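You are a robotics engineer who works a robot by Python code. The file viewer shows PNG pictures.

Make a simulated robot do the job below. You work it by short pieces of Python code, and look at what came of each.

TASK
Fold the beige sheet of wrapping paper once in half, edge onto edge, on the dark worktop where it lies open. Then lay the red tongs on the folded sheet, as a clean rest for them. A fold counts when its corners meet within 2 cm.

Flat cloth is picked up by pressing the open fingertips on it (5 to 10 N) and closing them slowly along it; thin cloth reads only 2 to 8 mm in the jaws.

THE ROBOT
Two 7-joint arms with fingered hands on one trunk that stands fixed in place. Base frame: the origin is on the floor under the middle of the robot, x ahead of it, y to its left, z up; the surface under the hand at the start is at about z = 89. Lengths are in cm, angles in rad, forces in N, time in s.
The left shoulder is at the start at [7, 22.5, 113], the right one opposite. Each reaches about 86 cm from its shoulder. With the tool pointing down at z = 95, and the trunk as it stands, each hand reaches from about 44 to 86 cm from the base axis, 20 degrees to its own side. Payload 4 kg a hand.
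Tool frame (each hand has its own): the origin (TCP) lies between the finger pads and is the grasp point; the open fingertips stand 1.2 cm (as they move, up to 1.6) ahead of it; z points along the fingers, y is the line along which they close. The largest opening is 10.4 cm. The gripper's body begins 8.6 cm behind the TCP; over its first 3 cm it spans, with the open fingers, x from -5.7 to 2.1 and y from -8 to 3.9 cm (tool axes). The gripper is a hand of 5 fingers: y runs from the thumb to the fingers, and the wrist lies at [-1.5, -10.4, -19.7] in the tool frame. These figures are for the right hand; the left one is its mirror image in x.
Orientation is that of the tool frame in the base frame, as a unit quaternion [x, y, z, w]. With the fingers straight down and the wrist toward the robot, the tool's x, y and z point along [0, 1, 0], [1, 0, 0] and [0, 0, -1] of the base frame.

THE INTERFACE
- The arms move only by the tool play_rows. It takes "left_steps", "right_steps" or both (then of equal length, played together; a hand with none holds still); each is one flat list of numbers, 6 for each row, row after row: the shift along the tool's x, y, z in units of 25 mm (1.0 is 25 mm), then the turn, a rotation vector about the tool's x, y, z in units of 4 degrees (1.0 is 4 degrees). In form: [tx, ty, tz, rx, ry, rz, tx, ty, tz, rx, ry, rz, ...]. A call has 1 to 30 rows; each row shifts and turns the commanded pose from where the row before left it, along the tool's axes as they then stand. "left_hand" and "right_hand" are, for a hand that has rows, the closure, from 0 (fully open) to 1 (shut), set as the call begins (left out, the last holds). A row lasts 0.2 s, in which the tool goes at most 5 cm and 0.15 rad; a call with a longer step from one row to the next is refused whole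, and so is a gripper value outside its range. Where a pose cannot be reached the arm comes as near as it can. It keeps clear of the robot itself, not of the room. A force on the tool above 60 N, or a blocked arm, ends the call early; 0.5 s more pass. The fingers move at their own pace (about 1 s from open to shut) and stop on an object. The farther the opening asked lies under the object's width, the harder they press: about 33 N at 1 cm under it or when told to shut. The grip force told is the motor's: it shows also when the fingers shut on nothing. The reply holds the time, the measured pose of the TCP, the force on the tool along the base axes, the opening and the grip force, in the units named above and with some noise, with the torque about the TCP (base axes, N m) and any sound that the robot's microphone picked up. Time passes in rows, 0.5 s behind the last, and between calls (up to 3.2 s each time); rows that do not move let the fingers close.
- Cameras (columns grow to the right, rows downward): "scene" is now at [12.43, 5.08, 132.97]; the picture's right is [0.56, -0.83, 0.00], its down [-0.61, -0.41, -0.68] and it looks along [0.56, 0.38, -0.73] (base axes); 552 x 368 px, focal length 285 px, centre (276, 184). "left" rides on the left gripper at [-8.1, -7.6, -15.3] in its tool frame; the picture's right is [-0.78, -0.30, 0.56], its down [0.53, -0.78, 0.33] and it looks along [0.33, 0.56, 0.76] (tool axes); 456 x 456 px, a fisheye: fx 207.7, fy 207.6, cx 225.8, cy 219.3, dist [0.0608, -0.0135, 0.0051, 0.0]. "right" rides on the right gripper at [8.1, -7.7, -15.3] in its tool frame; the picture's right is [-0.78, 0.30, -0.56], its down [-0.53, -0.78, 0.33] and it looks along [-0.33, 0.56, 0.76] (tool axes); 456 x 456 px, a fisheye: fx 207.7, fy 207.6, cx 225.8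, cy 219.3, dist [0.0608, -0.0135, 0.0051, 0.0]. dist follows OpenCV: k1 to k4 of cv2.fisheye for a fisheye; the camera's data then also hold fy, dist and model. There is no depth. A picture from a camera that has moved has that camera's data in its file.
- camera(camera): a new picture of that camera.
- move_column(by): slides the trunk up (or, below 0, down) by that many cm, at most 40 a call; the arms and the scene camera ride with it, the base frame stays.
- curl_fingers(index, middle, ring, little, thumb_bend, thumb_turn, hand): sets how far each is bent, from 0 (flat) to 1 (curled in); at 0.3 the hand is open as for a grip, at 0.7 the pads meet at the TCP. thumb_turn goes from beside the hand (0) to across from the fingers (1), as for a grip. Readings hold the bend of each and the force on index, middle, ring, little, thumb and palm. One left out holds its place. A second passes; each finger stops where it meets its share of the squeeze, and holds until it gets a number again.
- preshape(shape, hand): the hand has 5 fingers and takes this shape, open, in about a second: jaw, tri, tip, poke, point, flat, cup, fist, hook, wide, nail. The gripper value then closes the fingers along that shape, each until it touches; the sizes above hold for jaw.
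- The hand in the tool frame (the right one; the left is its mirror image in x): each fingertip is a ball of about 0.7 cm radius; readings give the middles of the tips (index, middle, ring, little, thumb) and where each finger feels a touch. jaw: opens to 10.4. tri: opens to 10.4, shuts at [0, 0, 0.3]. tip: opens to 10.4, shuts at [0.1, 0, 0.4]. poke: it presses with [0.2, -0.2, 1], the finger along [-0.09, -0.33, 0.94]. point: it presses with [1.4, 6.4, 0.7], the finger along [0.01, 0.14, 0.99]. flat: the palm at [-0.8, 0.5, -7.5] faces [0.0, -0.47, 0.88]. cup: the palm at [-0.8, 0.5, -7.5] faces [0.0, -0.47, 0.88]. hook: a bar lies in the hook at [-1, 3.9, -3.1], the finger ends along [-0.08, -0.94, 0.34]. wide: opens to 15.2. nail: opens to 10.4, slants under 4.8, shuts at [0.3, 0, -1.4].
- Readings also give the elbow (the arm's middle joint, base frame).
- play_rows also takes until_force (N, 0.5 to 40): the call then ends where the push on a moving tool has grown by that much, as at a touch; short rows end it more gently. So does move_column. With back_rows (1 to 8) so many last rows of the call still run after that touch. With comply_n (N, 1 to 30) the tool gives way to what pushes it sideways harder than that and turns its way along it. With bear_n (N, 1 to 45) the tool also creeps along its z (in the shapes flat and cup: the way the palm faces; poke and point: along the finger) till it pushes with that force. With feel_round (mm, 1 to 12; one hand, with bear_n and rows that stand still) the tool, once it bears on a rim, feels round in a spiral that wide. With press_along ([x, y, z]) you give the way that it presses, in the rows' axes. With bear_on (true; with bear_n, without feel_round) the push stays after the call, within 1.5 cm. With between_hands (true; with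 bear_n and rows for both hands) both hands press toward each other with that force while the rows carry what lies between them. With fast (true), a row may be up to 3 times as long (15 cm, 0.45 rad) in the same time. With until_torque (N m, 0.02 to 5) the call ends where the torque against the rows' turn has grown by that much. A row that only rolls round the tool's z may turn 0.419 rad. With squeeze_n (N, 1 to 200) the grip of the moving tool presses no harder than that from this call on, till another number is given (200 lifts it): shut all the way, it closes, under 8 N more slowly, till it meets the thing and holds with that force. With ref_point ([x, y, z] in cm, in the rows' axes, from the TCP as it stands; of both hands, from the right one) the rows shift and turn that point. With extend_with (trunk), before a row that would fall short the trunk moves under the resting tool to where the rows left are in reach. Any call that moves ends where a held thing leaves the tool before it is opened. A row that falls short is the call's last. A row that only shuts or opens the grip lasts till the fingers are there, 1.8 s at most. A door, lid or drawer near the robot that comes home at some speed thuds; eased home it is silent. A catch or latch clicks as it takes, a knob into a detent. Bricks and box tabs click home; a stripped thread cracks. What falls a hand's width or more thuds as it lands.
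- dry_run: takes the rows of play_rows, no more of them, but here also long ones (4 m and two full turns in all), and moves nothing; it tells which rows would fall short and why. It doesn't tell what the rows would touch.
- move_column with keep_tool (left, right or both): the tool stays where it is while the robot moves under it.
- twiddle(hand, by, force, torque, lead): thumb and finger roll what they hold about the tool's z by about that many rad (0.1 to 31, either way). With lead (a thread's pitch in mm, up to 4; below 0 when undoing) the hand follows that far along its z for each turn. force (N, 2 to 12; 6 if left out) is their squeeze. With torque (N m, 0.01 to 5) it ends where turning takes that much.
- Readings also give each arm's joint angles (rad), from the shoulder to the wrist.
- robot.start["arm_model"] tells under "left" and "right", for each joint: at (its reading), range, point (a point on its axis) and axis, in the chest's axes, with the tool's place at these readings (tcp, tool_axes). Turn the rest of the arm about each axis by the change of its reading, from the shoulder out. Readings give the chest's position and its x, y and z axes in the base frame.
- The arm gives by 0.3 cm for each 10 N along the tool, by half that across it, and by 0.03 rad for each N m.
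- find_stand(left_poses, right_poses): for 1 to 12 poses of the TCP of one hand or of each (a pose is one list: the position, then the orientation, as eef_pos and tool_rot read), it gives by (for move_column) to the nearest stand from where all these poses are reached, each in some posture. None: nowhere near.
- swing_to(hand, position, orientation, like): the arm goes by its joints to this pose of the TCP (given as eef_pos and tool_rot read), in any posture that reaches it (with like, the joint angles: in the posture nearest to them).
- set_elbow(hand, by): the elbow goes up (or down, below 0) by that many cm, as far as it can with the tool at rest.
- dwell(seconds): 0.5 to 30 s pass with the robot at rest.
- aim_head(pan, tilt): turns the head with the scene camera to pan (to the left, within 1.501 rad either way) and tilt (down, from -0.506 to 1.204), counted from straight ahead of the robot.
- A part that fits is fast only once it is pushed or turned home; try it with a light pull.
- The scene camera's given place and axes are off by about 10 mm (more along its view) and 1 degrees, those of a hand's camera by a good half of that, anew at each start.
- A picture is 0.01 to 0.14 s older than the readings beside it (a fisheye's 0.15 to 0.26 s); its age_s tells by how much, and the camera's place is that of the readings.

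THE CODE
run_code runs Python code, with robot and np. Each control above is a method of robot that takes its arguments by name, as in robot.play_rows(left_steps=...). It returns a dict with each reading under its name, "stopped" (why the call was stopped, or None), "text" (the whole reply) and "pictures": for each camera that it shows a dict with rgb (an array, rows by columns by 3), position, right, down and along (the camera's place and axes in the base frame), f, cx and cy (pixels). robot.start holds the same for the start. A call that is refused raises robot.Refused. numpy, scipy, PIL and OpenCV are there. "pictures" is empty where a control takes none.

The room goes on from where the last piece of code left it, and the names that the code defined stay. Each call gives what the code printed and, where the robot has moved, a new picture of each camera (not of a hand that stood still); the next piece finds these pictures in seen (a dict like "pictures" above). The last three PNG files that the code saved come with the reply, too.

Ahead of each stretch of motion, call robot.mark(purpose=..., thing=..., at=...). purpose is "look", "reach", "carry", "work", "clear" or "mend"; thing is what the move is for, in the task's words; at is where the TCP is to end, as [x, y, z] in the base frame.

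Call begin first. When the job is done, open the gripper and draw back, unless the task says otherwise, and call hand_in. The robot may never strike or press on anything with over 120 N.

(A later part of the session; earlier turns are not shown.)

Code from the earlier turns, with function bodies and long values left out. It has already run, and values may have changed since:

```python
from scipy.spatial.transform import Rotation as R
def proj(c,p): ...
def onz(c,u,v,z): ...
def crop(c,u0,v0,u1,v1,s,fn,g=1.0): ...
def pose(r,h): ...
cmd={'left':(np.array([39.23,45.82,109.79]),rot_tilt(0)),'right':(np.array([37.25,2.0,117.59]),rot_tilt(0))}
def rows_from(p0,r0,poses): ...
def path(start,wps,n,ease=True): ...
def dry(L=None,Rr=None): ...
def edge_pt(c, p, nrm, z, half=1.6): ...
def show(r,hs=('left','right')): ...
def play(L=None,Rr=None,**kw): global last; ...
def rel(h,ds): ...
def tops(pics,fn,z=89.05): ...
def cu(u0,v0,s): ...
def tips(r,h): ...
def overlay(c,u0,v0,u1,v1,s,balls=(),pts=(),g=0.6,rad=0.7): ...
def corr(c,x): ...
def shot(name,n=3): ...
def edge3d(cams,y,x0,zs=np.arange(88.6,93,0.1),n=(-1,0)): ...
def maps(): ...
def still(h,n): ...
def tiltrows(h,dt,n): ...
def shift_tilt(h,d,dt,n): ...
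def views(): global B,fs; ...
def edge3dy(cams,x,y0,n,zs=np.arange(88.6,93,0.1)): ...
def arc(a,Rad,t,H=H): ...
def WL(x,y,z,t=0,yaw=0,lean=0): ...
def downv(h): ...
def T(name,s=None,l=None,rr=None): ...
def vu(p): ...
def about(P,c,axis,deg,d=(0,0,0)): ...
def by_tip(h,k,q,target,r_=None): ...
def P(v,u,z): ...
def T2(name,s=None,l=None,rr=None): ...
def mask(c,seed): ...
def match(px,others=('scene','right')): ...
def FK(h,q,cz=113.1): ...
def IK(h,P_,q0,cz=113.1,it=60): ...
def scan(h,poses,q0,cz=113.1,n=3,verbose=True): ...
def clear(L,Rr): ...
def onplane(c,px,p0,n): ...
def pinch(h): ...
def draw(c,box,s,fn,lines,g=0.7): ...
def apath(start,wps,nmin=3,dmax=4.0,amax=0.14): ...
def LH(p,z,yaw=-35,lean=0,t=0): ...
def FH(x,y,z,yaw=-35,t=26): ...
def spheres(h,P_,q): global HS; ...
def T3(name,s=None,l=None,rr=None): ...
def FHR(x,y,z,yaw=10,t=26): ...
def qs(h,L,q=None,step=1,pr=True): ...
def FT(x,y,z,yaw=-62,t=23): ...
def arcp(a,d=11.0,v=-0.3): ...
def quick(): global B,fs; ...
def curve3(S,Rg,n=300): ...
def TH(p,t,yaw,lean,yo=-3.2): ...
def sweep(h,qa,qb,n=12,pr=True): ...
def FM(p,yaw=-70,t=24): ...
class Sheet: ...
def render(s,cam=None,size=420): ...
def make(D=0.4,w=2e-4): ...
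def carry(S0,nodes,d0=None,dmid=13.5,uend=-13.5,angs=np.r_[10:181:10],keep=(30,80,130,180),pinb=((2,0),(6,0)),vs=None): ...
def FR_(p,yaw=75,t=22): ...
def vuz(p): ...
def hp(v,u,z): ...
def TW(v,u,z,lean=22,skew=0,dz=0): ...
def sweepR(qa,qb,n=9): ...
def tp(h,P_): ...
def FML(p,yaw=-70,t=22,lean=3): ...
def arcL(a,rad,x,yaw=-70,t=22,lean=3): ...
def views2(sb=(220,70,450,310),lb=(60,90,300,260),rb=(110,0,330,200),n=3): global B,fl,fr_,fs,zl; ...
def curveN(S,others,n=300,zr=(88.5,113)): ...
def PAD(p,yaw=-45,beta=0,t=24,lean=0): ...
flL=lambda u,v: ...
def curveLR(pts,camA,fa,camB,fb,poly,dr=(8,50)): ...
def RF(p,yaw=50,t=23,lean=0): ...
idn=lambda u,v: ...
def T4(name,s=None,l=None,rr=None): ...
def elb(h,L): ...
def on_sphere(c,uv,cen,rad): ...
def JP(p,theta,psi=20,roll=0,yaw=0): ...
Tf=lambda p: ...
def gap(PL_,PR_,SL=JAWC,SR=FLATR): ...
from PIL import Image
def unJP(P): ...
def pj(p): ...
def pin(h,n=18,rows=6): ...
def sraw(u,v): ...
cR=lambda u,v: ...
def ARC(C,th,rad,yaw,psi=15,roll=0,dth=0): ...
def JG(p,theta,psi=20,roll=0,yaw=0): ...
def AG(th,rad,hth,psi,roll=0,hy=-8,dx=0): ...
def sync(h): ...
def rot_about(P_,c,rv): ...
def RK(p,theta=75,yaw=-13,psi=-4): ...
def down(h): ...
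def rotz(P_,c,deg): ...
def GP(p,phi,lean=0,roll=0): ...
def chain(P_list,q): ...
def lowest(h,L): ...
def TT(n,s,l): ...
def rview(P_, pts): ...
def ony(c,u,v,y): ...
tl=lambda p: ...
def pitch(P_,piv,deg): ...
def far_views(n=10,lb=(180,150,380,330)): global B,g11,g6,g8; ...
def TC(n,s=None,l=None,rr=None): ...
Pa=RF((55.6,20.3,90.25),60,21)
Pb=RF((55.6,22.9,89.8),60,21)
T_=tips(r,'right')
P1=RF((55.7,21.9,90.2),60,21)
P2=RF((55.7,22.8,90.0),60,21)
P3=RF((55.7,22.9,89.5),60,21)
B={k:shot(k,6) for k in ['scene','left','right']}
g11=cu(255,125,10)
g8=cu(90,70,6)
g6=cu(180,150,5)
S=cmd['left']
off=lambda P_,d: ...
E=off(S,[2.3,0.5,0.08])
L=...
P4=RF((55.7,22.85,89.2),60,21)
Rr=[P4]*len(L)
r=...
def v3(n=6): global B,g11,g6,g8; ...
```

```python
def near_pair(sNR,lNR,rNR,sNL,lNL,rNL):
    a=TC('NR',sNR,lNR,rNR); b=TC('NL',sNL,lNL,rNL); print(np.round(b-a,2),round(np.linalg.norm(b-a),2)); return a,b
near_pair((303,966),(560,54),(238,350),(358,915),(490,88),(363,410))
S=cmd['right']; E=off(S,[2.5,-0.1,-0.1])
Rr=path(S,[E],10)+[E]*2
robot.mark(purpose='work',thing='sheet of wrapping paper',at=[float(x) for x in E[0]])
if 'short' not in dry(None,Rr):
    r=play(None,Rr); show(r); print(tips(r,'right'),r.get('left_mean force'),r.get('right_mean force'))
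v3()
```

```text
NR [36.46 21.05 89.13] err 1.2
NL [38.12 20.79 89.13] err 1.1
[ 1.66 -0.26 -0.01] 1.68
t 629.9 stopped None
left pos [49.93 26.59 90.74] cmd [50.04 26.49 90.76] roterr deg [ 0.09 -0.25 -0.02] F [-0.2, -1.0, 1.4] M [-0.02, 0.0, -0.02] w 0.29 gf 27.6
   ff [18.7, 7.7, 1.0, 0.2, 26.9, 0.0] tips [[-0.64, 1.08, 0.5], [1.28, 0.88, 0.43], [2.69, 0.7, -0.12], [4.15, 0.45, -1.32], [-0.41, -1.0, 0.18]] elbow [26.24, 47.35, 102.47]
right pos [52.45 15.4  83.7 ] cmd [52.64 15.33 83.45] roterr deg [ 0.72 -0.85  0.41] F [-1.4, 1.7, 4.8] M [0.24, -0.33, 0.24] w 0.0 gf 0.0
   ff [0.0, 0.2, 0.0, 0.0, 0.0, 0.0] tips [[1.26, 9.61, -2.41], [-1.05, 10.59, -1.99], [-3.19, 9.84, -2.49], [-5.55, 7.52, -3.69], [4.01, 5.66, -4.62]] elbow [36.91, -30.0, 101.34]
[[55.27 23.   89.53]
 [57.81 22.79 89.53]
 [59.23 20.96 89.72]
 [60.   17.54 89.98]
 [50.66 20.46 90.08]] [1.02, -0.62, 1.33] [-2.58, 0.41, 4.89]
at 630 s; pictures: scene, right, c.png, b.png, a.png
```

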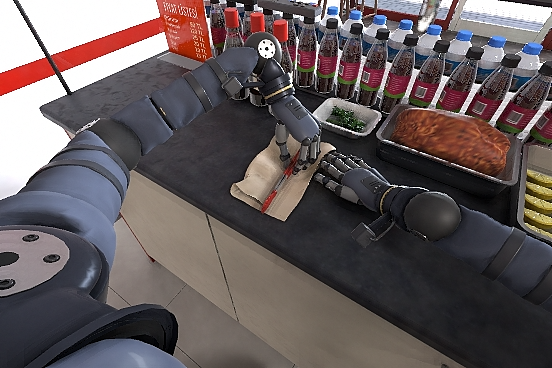

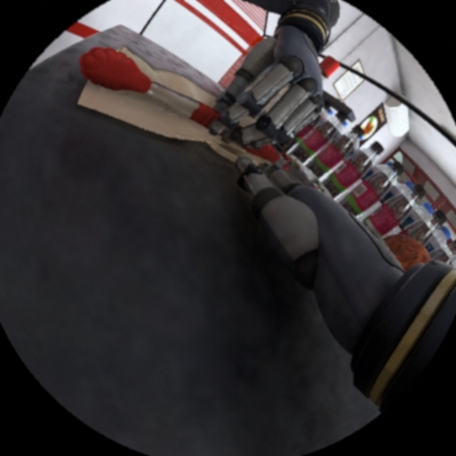

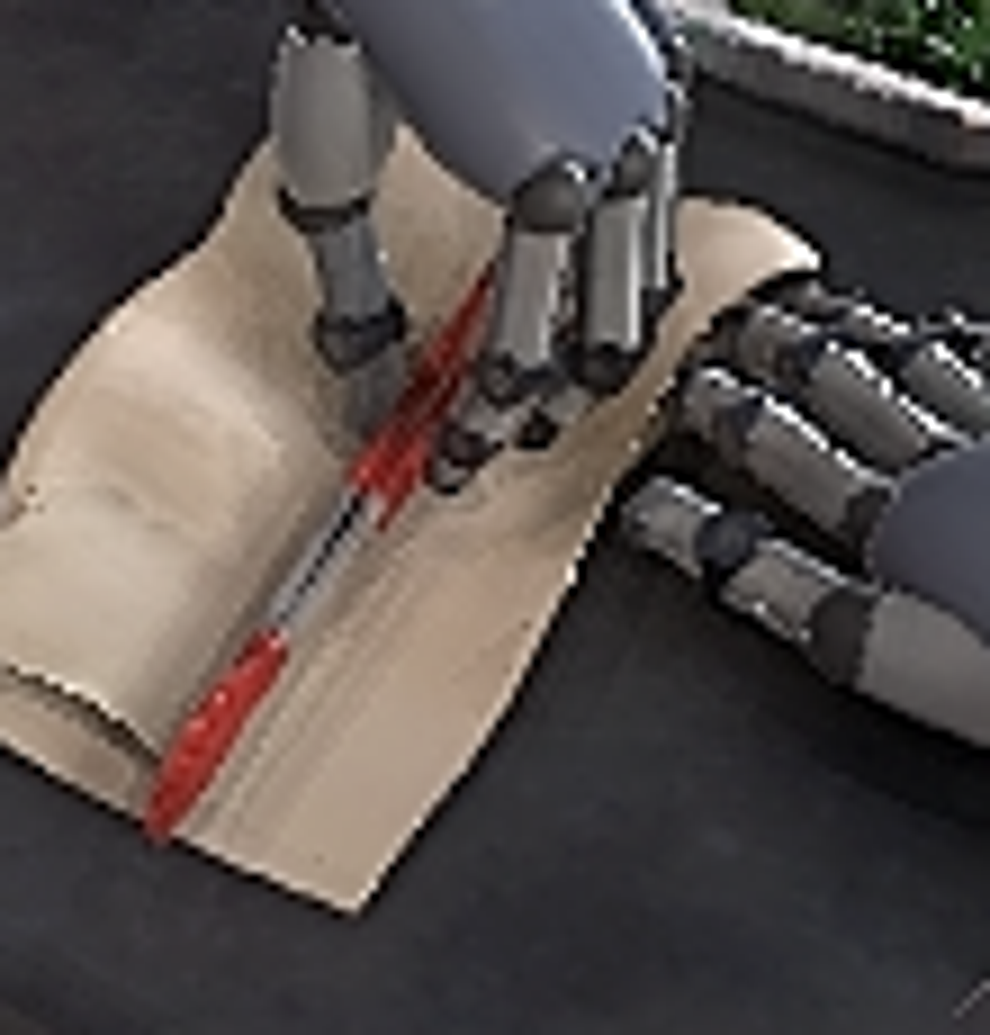

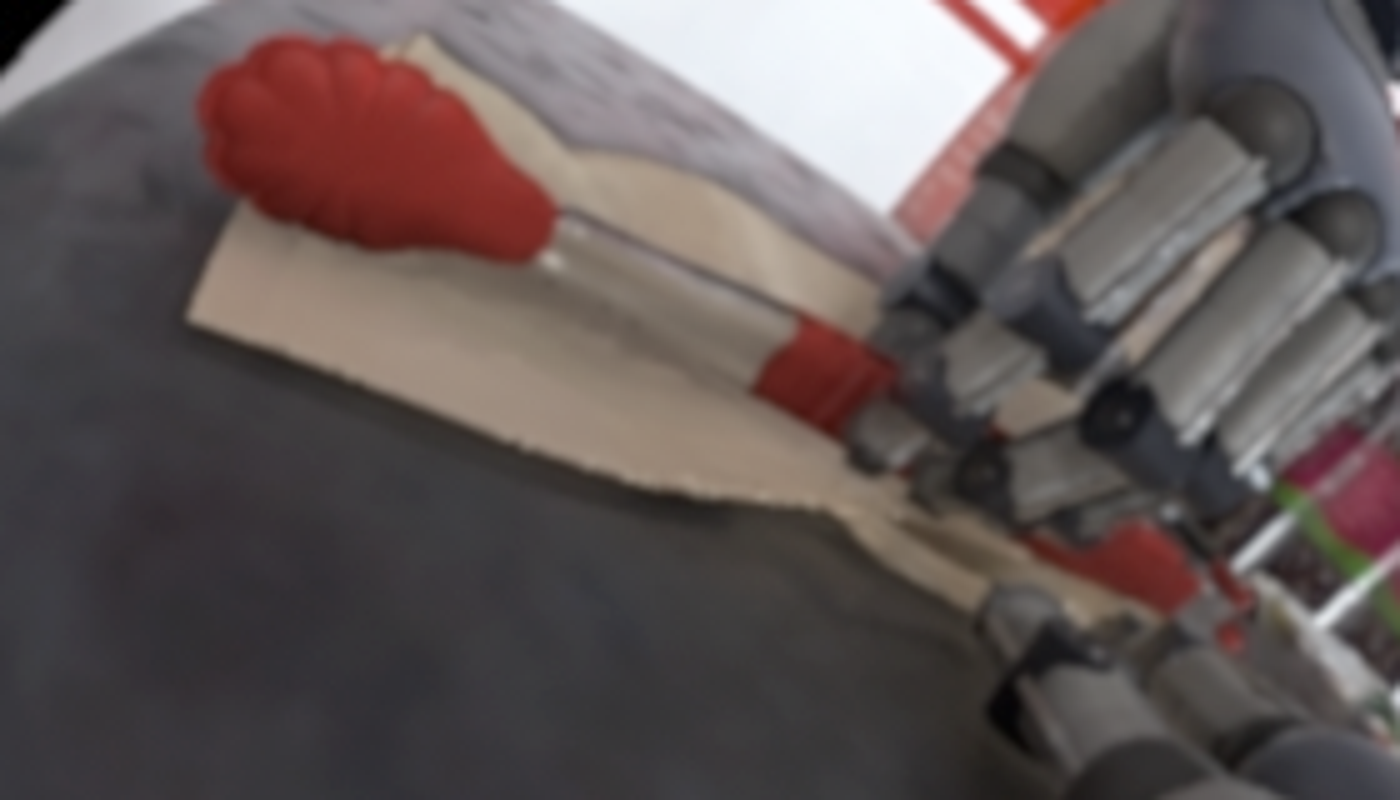

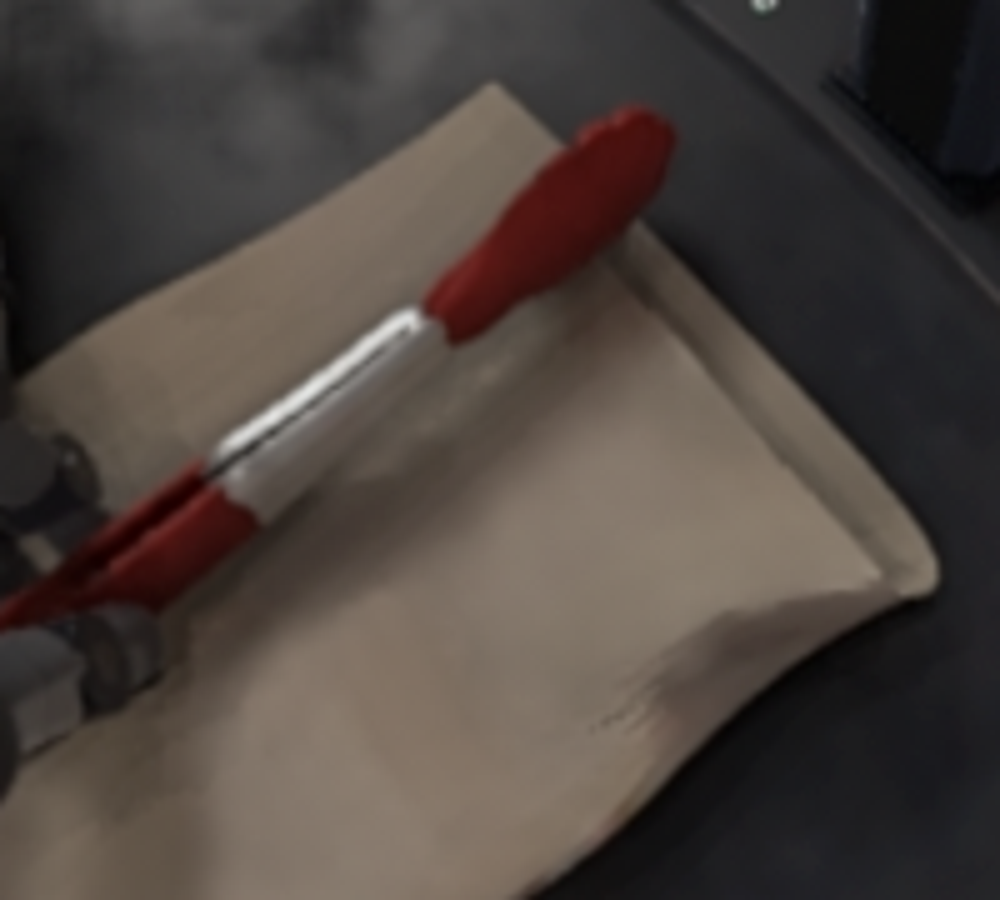

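```python
S=cmd['right']; S2=off(S,[0.4,0,0]); m=tp('right',S2)[1]; print(m)
Rr=[off(S,[0.2,0,0]),S2,S2,off(S2,[-0.15,0,0.5]),off(S2,[-0.25,-0.1,0.85]),off(S2,[-0.25,-0.9,0.95]),off(S2,[-0.25,-2.2,1.05])]
Rr+=apath(Rr[-1],[RF((58.2,16,92),59,21),RF((58.3,11.5,95),58,20)],5,dmax=2.8)
robot.mark(purpose='clear',thing='sheet of wrapping paper',at=[float(x) for x in Rr[-1][0]])
if 'short' not in dry(None,Rr):
    r=play(None,Rr); show(r)
def v4(n=10):
    global B,g11,g8,g6
    B={k:shot(k,n) for k in ['scene','left','right']}
    crop(B['scene'],250,120,355,235,9,'c.png',0.9); g11=cu(250,120,9)
    crop(B['right'],55,55,255,180,7,'b.png',0.85); g8=cu(55,55,7)
    crop(B['left'],200,140,400,320,5,'a.png',0.9); g6=cu(200,140,5)
v4()
```

```text
[58.54 22.75 89.1 ]
t 632.8 stopped None
left pos [49.95 26.6  90.73] cmd [50.04 26.49 90.76] roterr deg [ 0.2  -0.25 -0.14] F [-1.1, -0.4, 2.0] M [-0.04, -0.02, -0.02] w 0.29 gf 28.3
   ff [18.6, 7.6, 0.9, 0.4, 27.2, 0.1] tips [[-0.64, 1.08, 0.5], [1.28, 0.88, 0.43], [2.69, 0.7, -0.12], [4.15, 0.45, -1.32], [-0.41, -1.0, 0.18]] elbow [26.24, 47.35, 102.47]
right pos [52.3   4.12 89.71] cmd [52.44  4.19 89.51] roterr deg [ 0.15 -0.38 -0.24] F [-0.2, -1.2, 0.1] M [-0.02, -0.03, -0.03] w 0.0 gf 0.0
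   ff [0.1, 0.0, 0.0, 0.0, 0.0, 0.0] tips [[1.22, 9.7, -2.43], [-1.08, 10.68, -2.11], [-3.19, 9.84, -2.49], [-5.55, 7.52, -3.69], [4.01, 5.66, -4.62]] elbow [34.29, -39.87, 106.71]
at 633 s; pictures: scene, right, c.png, b.png, a.png
```

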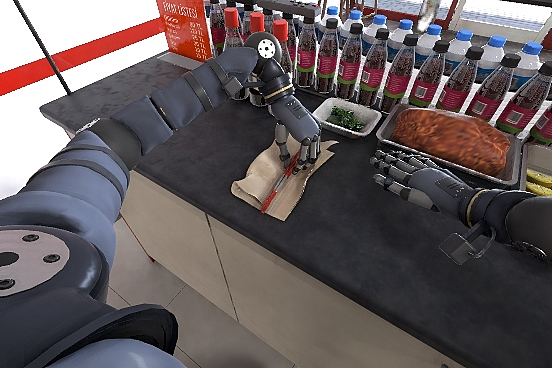

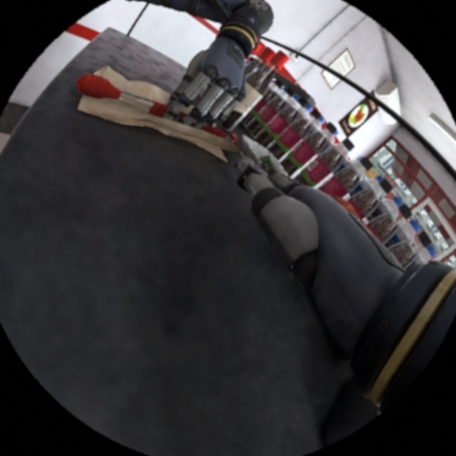

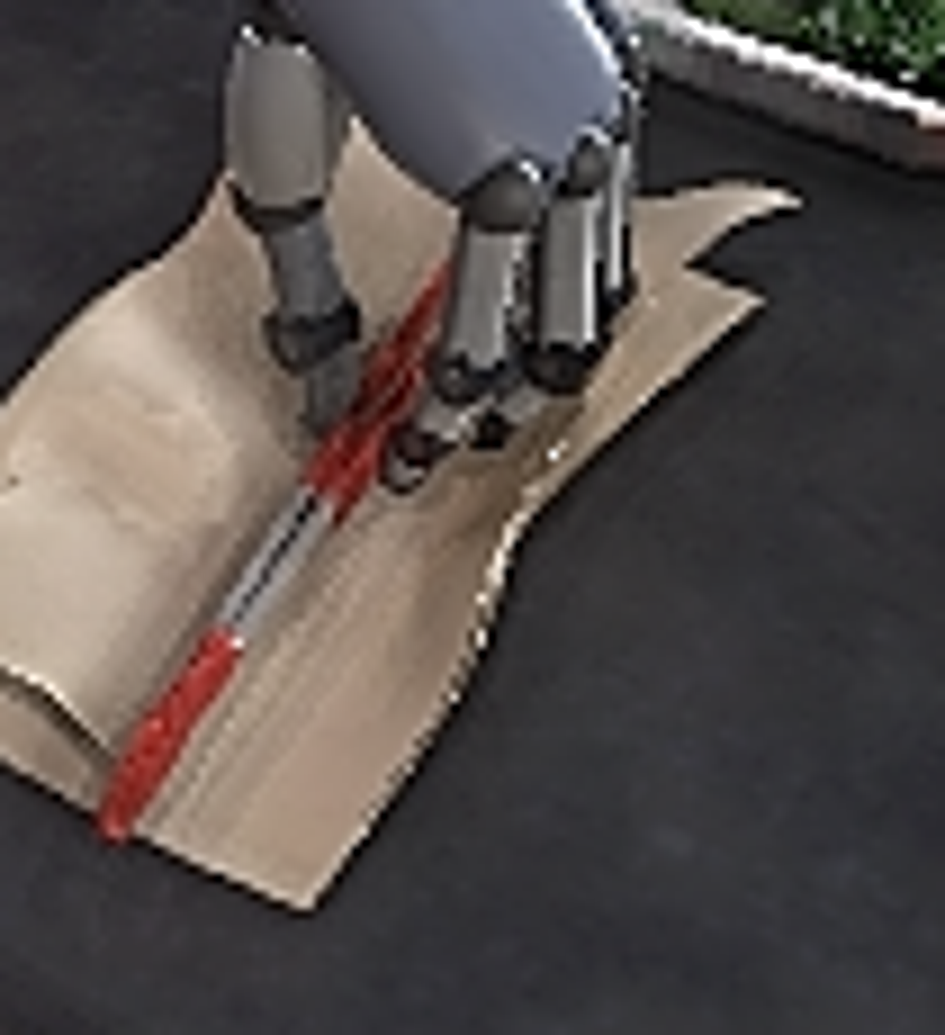

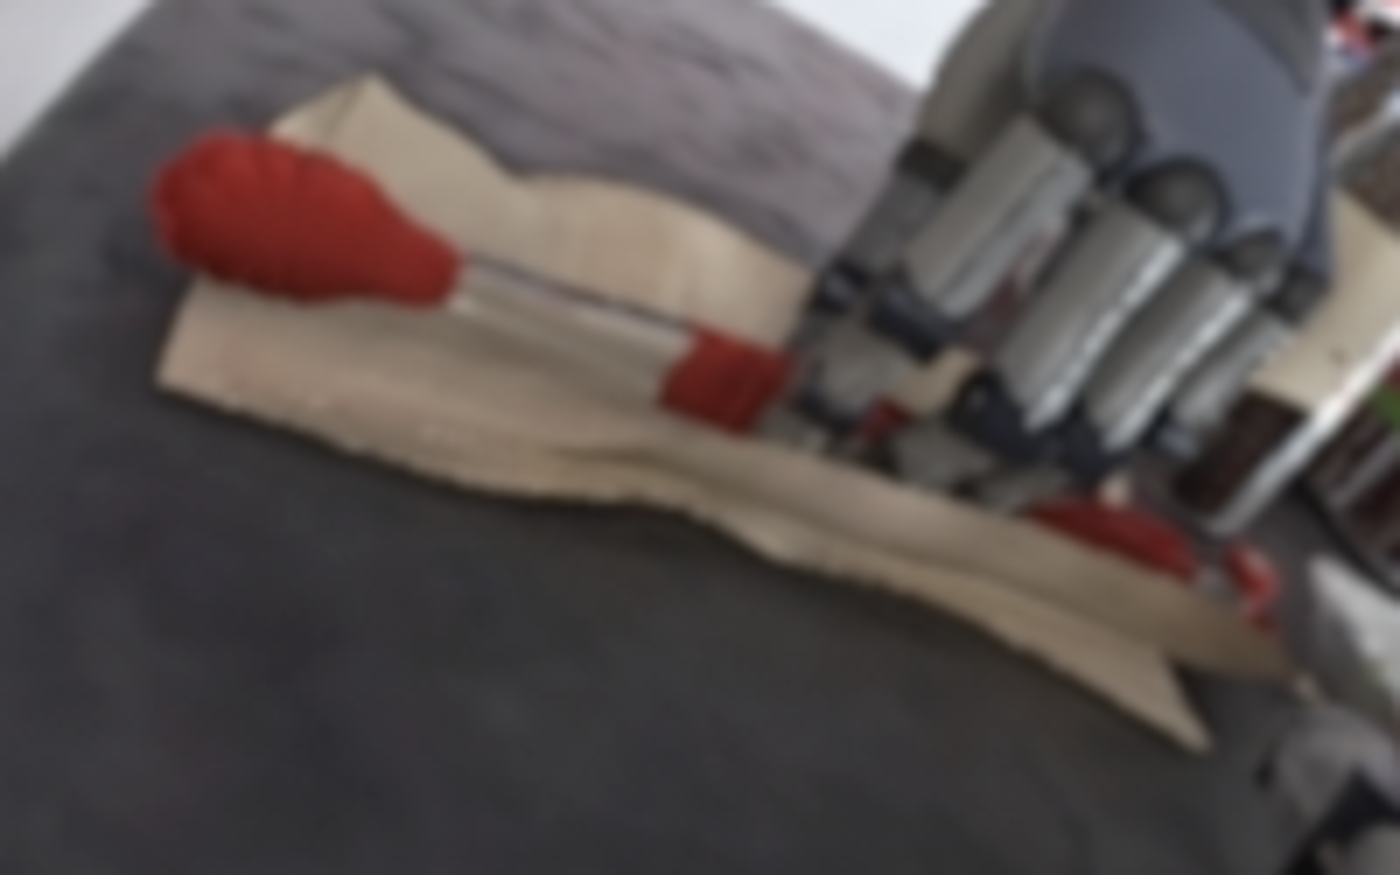

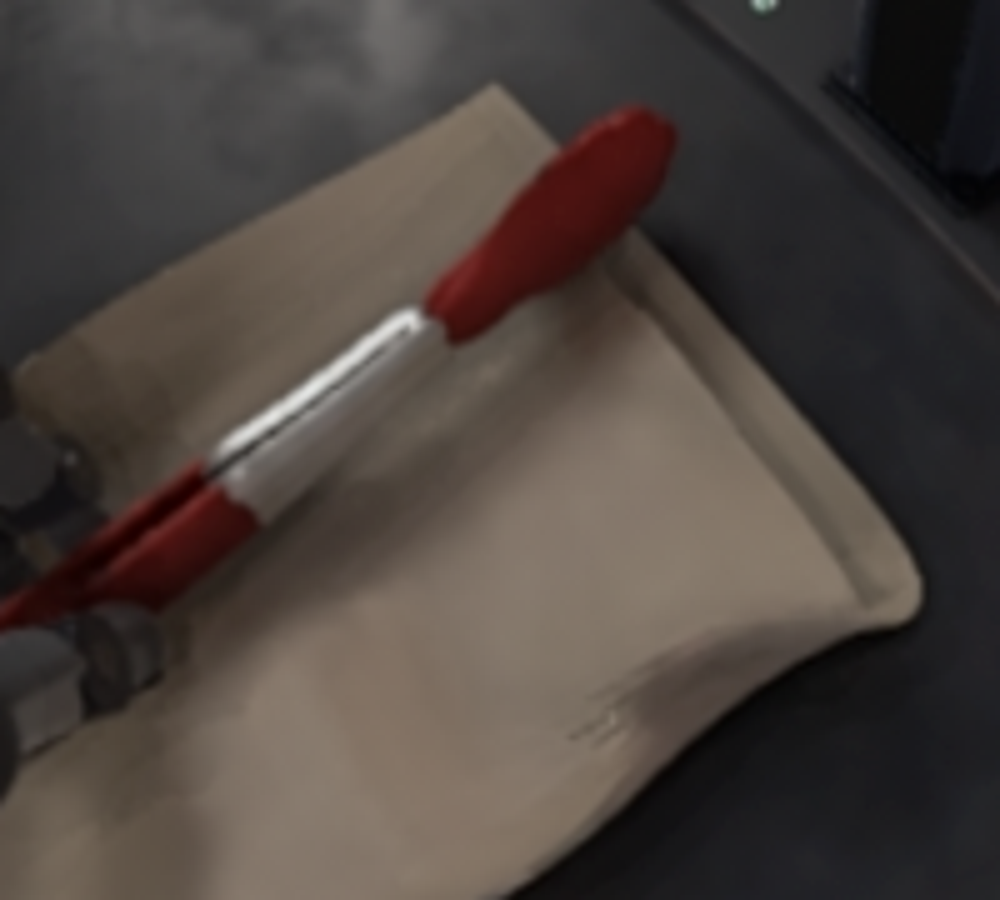

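```python
FL=TC('FL',(803,203),None,(1312,697)); FR=TC('FR',(766,300),None,(1213,754)); print(np.round(FL-FR,2),np.linalg.norm(FL-FR))
NR=TC('N',(312,912),(495,83),(155,382))
print(tips(r,'left'))
t1=TC('tip',(112,842),(672,122),(150,197)); hk=TC('top knob',None,((120-200)*5,(323-140)*5),(1252,575))
fs=g11
print('flap edge');curveN([(760,212),(720,238),(685,265),(640,305),(600,370),(555,455),(520,520),(495,590)],[(B['right'],g8,[(560,452),(650,440),(740,432),(820,450),(920,487),(1030,520),(1130,562),(1200,600),(1260,645),(1312,697)])],zr=(88.5,96));
Image.fromarray(B['left']['rgb'][270:420,90:240]).resize((900,900),Image.BICUBIC).save('a.png')
```

```text
FL [60.99 20.92 92.39] err 0.8
FR [59.99 21.01 89.98] err 1.2
[ 1.   -0.1   2.41] 2.6091974018585566
N [38.06 20.91 89.33] err 1.4
[[49.18 25.57 90.3 ]
 [51.1  25.64 90.15]
 [52.58 25.71 90.53]
 [54.18 25.84 91.56]
 [49.6  27.63 90.6 ]]
tip [36.62 24.82 90.54] err 1.1
top knob [63.11 27.74 91.94] err 0.9
flap edge
(760, 212) [59.5 21.5 92.7] [0.1]
(720, 238) [58.  21.9 92.8] [0.1]
(685, 265) [56.7 22.1 92.7] [0.1]
(640, 305) [55.  22.5 92.5] [0.1]
(600, 370) [52.7 22.2 92.4] [0.2]
(555, 455) [49.8 21.8 92.2] [0.2]
(520, 520) [47.8 21.6 92. ] [0.2]
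(495, 590) [46.1 21.2 91.4] [0.2]
at 633 s; pictures: a.png
```

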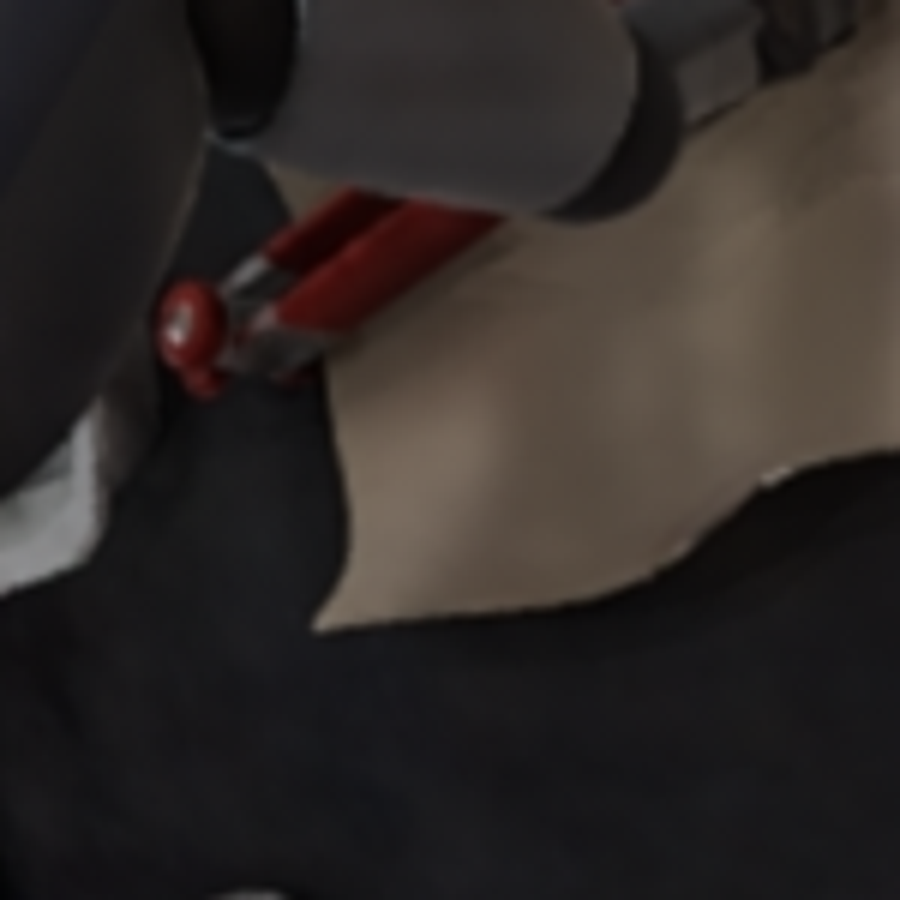

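```python
Pg=pose(r,'left')
kb=onz(B['left'],90+300/6,270+378/6,89.3); kt=onz(B['left'],90+190/6,270+325/6,92.0); print('bottom knob',kb,'top',kt)
print('spoon bottom',onz(B['right'],*g8(290,298),89.25),onz(B['left'],*g6(590,255),89.25))
ss=TC('spoon start',(225,640),(437,318),(460,280)); he=TC('handle end',(322,500),(222,485),(680,365))
print([tl(p) for p in (t1,ss,he,hk,kb)])
c=B['left']; crop(c,190,150,350,290,7,'a.png',0.7)
```

```text
bottom knob [62.96 28.97 89.3 ] top [62.54 28.1  92.  ]
spoon bottom [39.69 26.05 89.25] [39.06 25.47 89.25]
spoon start [42.25 25.67 90.84] err 1.3
handle end [46.9  26.1  90.86] err 1.4
[array([-13.05,   2.74,   1.7 ]), array([-7.58,  1.48,  0.77]), array([-3.01,  0.72,  0.21]), array([12.82, -2.1 , -2.71]), array([12.89, -3.3 , -0.05])]
at 633 s; pictures: a.png
```

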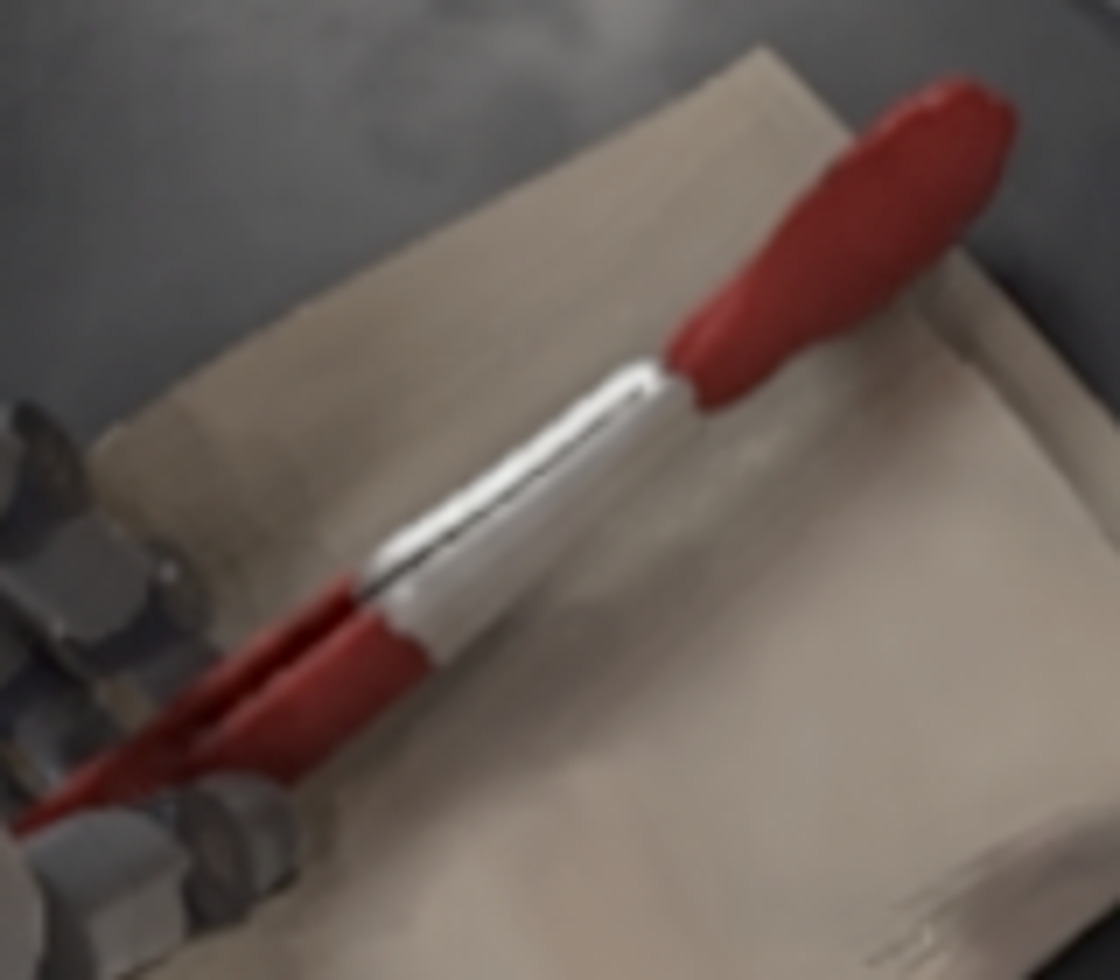

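```python
Pp=RF((45.6,22.0,89.15),65,21)
Rr=apath(cmd['right'],[RF((50,18,95),62,21),RF((45.9,22.0,93.3),65,21),RF((45.6,22.1,90.2),65,21)],10,dmax=2.8)+[RF((45.6,22.0,89.6),65,21),Pp,Pp]
d=dry(None,Rr); print(d[:300]); clear(None,Rr); print(elb('right',Rr))
robot.mark(purpose='mend',thing='sheet of wrapping paper',at=[float(x) for x in Pp[0]])
if 'short' not in d:
    r=play(None,Rr); show(r); print(tips(r,'right'))
v3()
```

```text
every row is in reach
right fingertips at the last pose, as now bent (base frame): [[43.0, 22.0, 89.3], [45.6, 22.0, 89.3], [47.0, 20.2, 89.4], [48.0, 16.9, 89.7], [38.5, 19.0, 89.9]]
gap between the arms: [9.3, 7.8, 6.1, 4.4, 3.1, 2.7, 3.5, 4.4, 4.4, 4.4, 4.5, 4.5, 4.5] 
lowest non-tip part: 86.7
([[35.0, -40.0, 107.0], [35.0, -38.0, 105.0], [36.0, -33.0, 101.0], [33.0, -32.0, 94.0], [31.0, -32.0, 92.0], [31.0, -32.0, 92.0]], array([ 0.85,  0.35, -1.33,  2.01, -2.61,  0.86, -2.67]), np.float64(0.0))
t 635.9 stopped None
left pos [49.95 26.59 90.73] cmd [50.04 26.49 90.76] roterr deg [ 0.31 -0.26 -0.15] F [0.1, 0.0, 2.6] M [-0.02, -0.02, -0.03] w 0.29 gf 28.1
   ff [18.5, 7.5, 1.0, 0.3, 27.2, 0.1] tips [[-0.64, 1.08, 0.5], [1.28, 0.88, 0.43], [2.69, 0.7, -0.12], [4.15, 0.45, -1.32], [-0.41, -1.0, 0.18]] elbow [26.24, 47.35, 102.47]
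right pos [40.82 14.19 83.72] cmd [40.71 14.12 83.5 ] roterr deg [ 0.58 -0.72 -0.37] F [0.3, -0.3, 4.1] M [0.34, -0.2, -0.06] w 9.6 gf 0.0
   ff [0.0, 0.1, 0.1, 0.1, 0.0, 0.0] tips [[1.18, 9.67, -2.6], [-1.12, 10.8, -2.05], [-3.19, 9.84, -2.49], [-5.55, 7.52, -3.69], [4.01, 5.66, -4.62]] elbow [34.86, -32.87, 98.28]
[[43.15 21.95 89.72]
 [45.76 22.1  89.65]
 [47.18 20.26 89.71]
 [48.2  16.9  89.98]
 [38.67 19.12 90.09]]
at 636 s; pictures: scene, right, c.png, b.png, a.png
```

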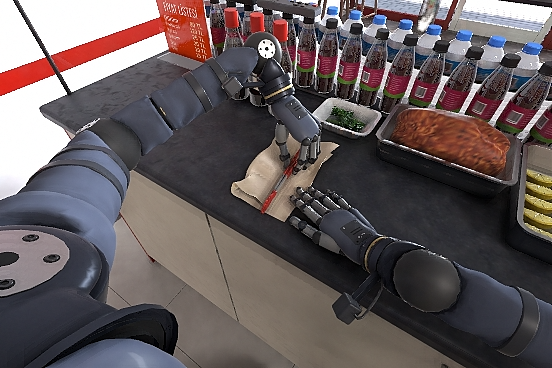

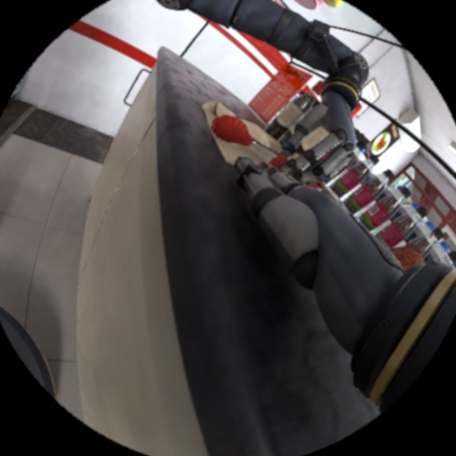

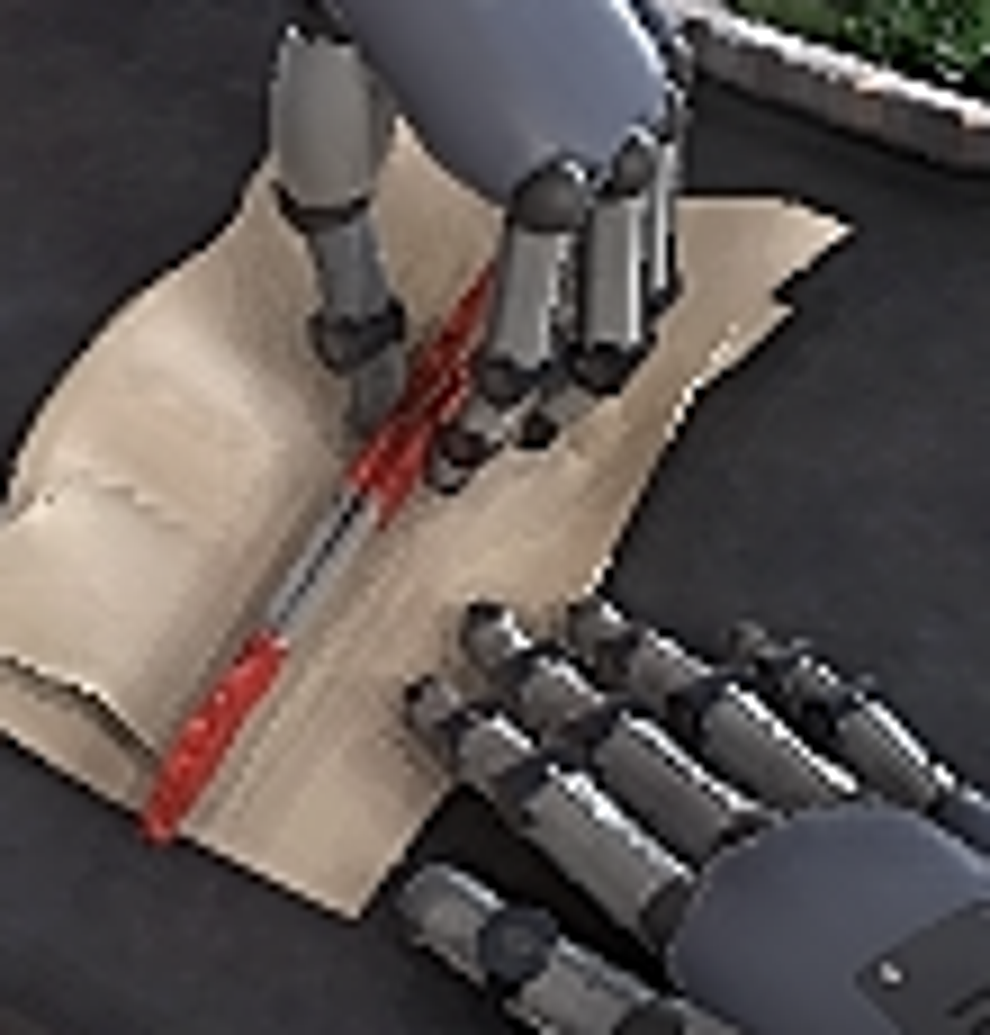

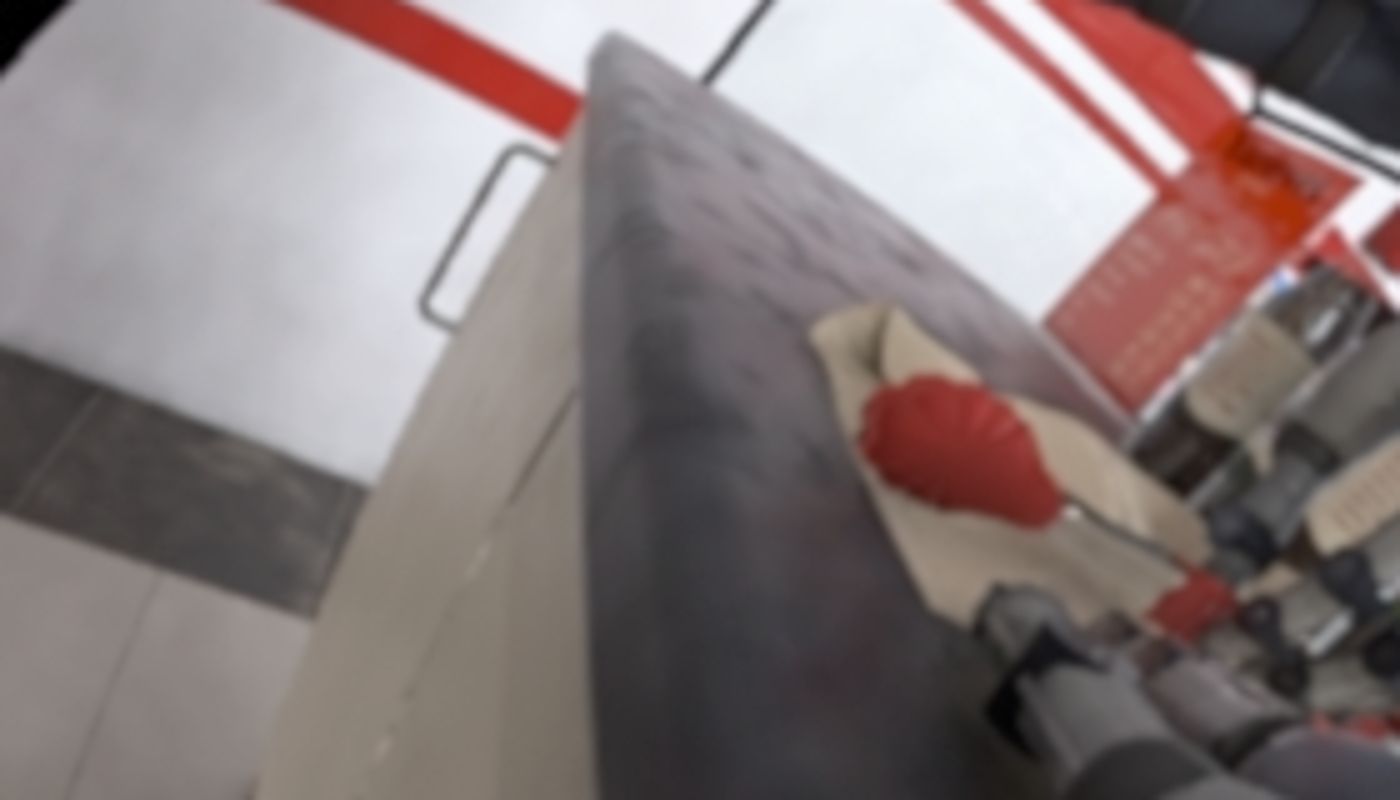

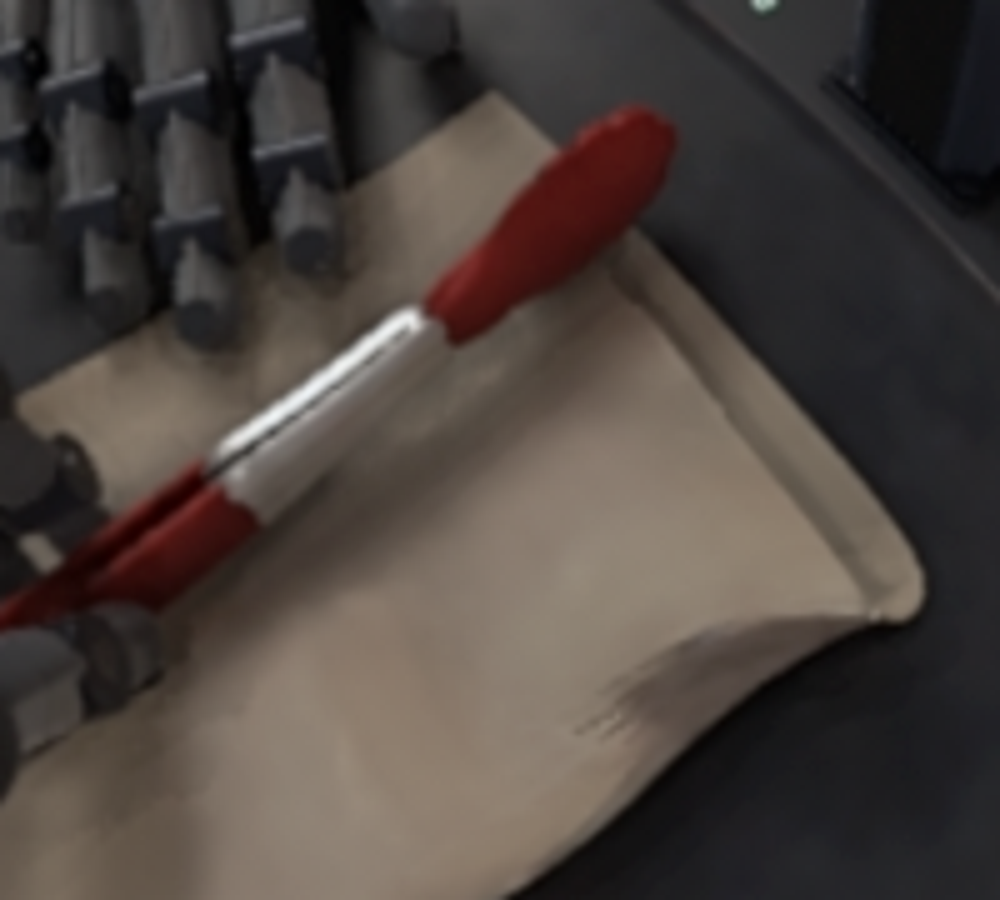

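```python
f5=cu(200,70,5)
for z in (91.5,92.5): print([np.round(onz(B['scene'],*f5(*uv),z),1) for uv in [(562,242),(700,295),(810,338)]])
print('tray foot',[np.round(onz(B['scene'],*f5(*uv),89),1) for uv in [(620,302),(700,335),(775,355)]])
a0=np.array([39.4,25.6,89.2]); b0=np.array([63.0,28.9,89.1]); a1=np.array([39.6,26.4,89.2]); b1=np.array([63.3,24.8,89.1])
u0=(b0-a0)/np.linalg.norm(b0-a0); yaw=np.degrees(np.arctan2(*(b1-a1)[[1,0]])-np.arctan2(u0[1],u0[0])); print(yaw)
Q=R.from_euler('z',yaw,degrees=True)*R.from_rotvec(np.radians(-10)*u0)
S=cmd['left']; E=(a1+Q.apply(S[0]-a0),Q*S[1]); print(E[0],np.round(tp('left',E),1))
def mix(A,Bb,t,dz): return (A[0]+(Bb[0]-A[0])*t+[0,0,dz],R.from_rotvec((Bb[1]*A[1].inv()).as_rotvec()*t)*A[1])
L=path(S,[mix(S,E,0.05,1.5),mix(S,E,0.5,2.8),mix(S,E,0.97,1.9),E],13)+[E]*3
print(dry(L,None)[:60]); clear(L,None); print(elb('left',L))
```

```text
[array([66.9, 30.9, 91.5]), array([66.7, 23.3, 91.5]), array([66.4, 17.6, 91.5])]
[array([65.6, 30.3, 92.5]), array([65.3, 22.9, 92.5]), array([65.1, 17.3, 92.5])]
tray foot [array([67.3, 27.5, 89. ]), array([67., 23., 89.]), array([67.6, 19.3, 89. ])]
-11.822294757140833
[50.22 25.38 90.83] [[49.3 24.5 90.6]
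 [51.1 24.1 90.5]
 [52.6 24.  90.8]
 [54.2 23.9 91.9]
 [50.1 26.4 90.5]]
every row is in reach
left fingertips at the last pose, as n
gap between the arms: [4.6, 4.8, 5.0, 5.2, 5.4, 5.6, 5.6, 5.4, 5.1, 4.8, 4.5, 4.3, 4.1, 4.1, 4.1, 4.1] 
lowest non-tip part: 86.7
([[26.0, 47.0, 103.0], [27.0, 48.0, 104.0], [27.0, 48.0, 106.0], [28.0, 47.0, 106.0], [28.0, 47.0, 105.0], [28.0, 47.0, 105.0], [28.0, 47.0, 105.0]], array([ 1.18,  0.9 , -1.09,  1.35,  2.12, -1.64, -1.37]), np.float64(0.0))
at 636 s; pictures: scene
```

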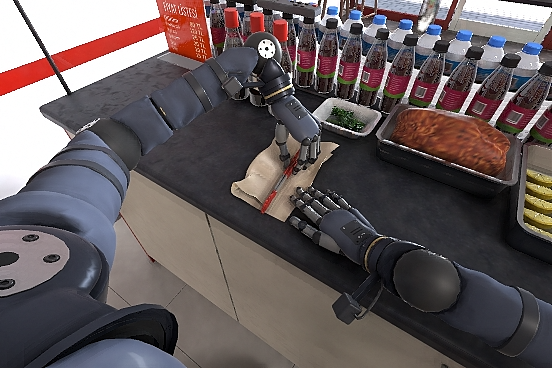

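```python
crop(B['left'],60,290,170,400,9,'a.png',0.7); crop(B['scene'],300,90,390,150,11,'c.png',0.9)
for x in (65,66,67):
    for z in (91,92,93):
        p=(x,30.5,z); print(p,np.round((proj(B['left'],p)-[60,290])*9),np.round((proj(B['scene'],p)-[300,90])*11))
```

```text
(65, 30.5, 91) [546. 544.] [105. 375.]
(65, 30.5, 92) [480. 547.] [109. 337.]
(65, 30.5, 93) [411. 550.] [113. 299.]
(66, 30.5, 91) [505. 560.] [127. 353.]
(66, 30.5, 92) [439. 563.] [131. 315.]
(66, 30.5, 93) [371. 565.] [135. 277.]
(67, 30.5, 91) [465. 574.] [148. 331.]
(67, 30.5, 92) [401. 577.] [152. 294.]
(67, 30.5, 93) [333. 579.] [156. 256.]
at 636 s; pictures: a.png, c.png
```

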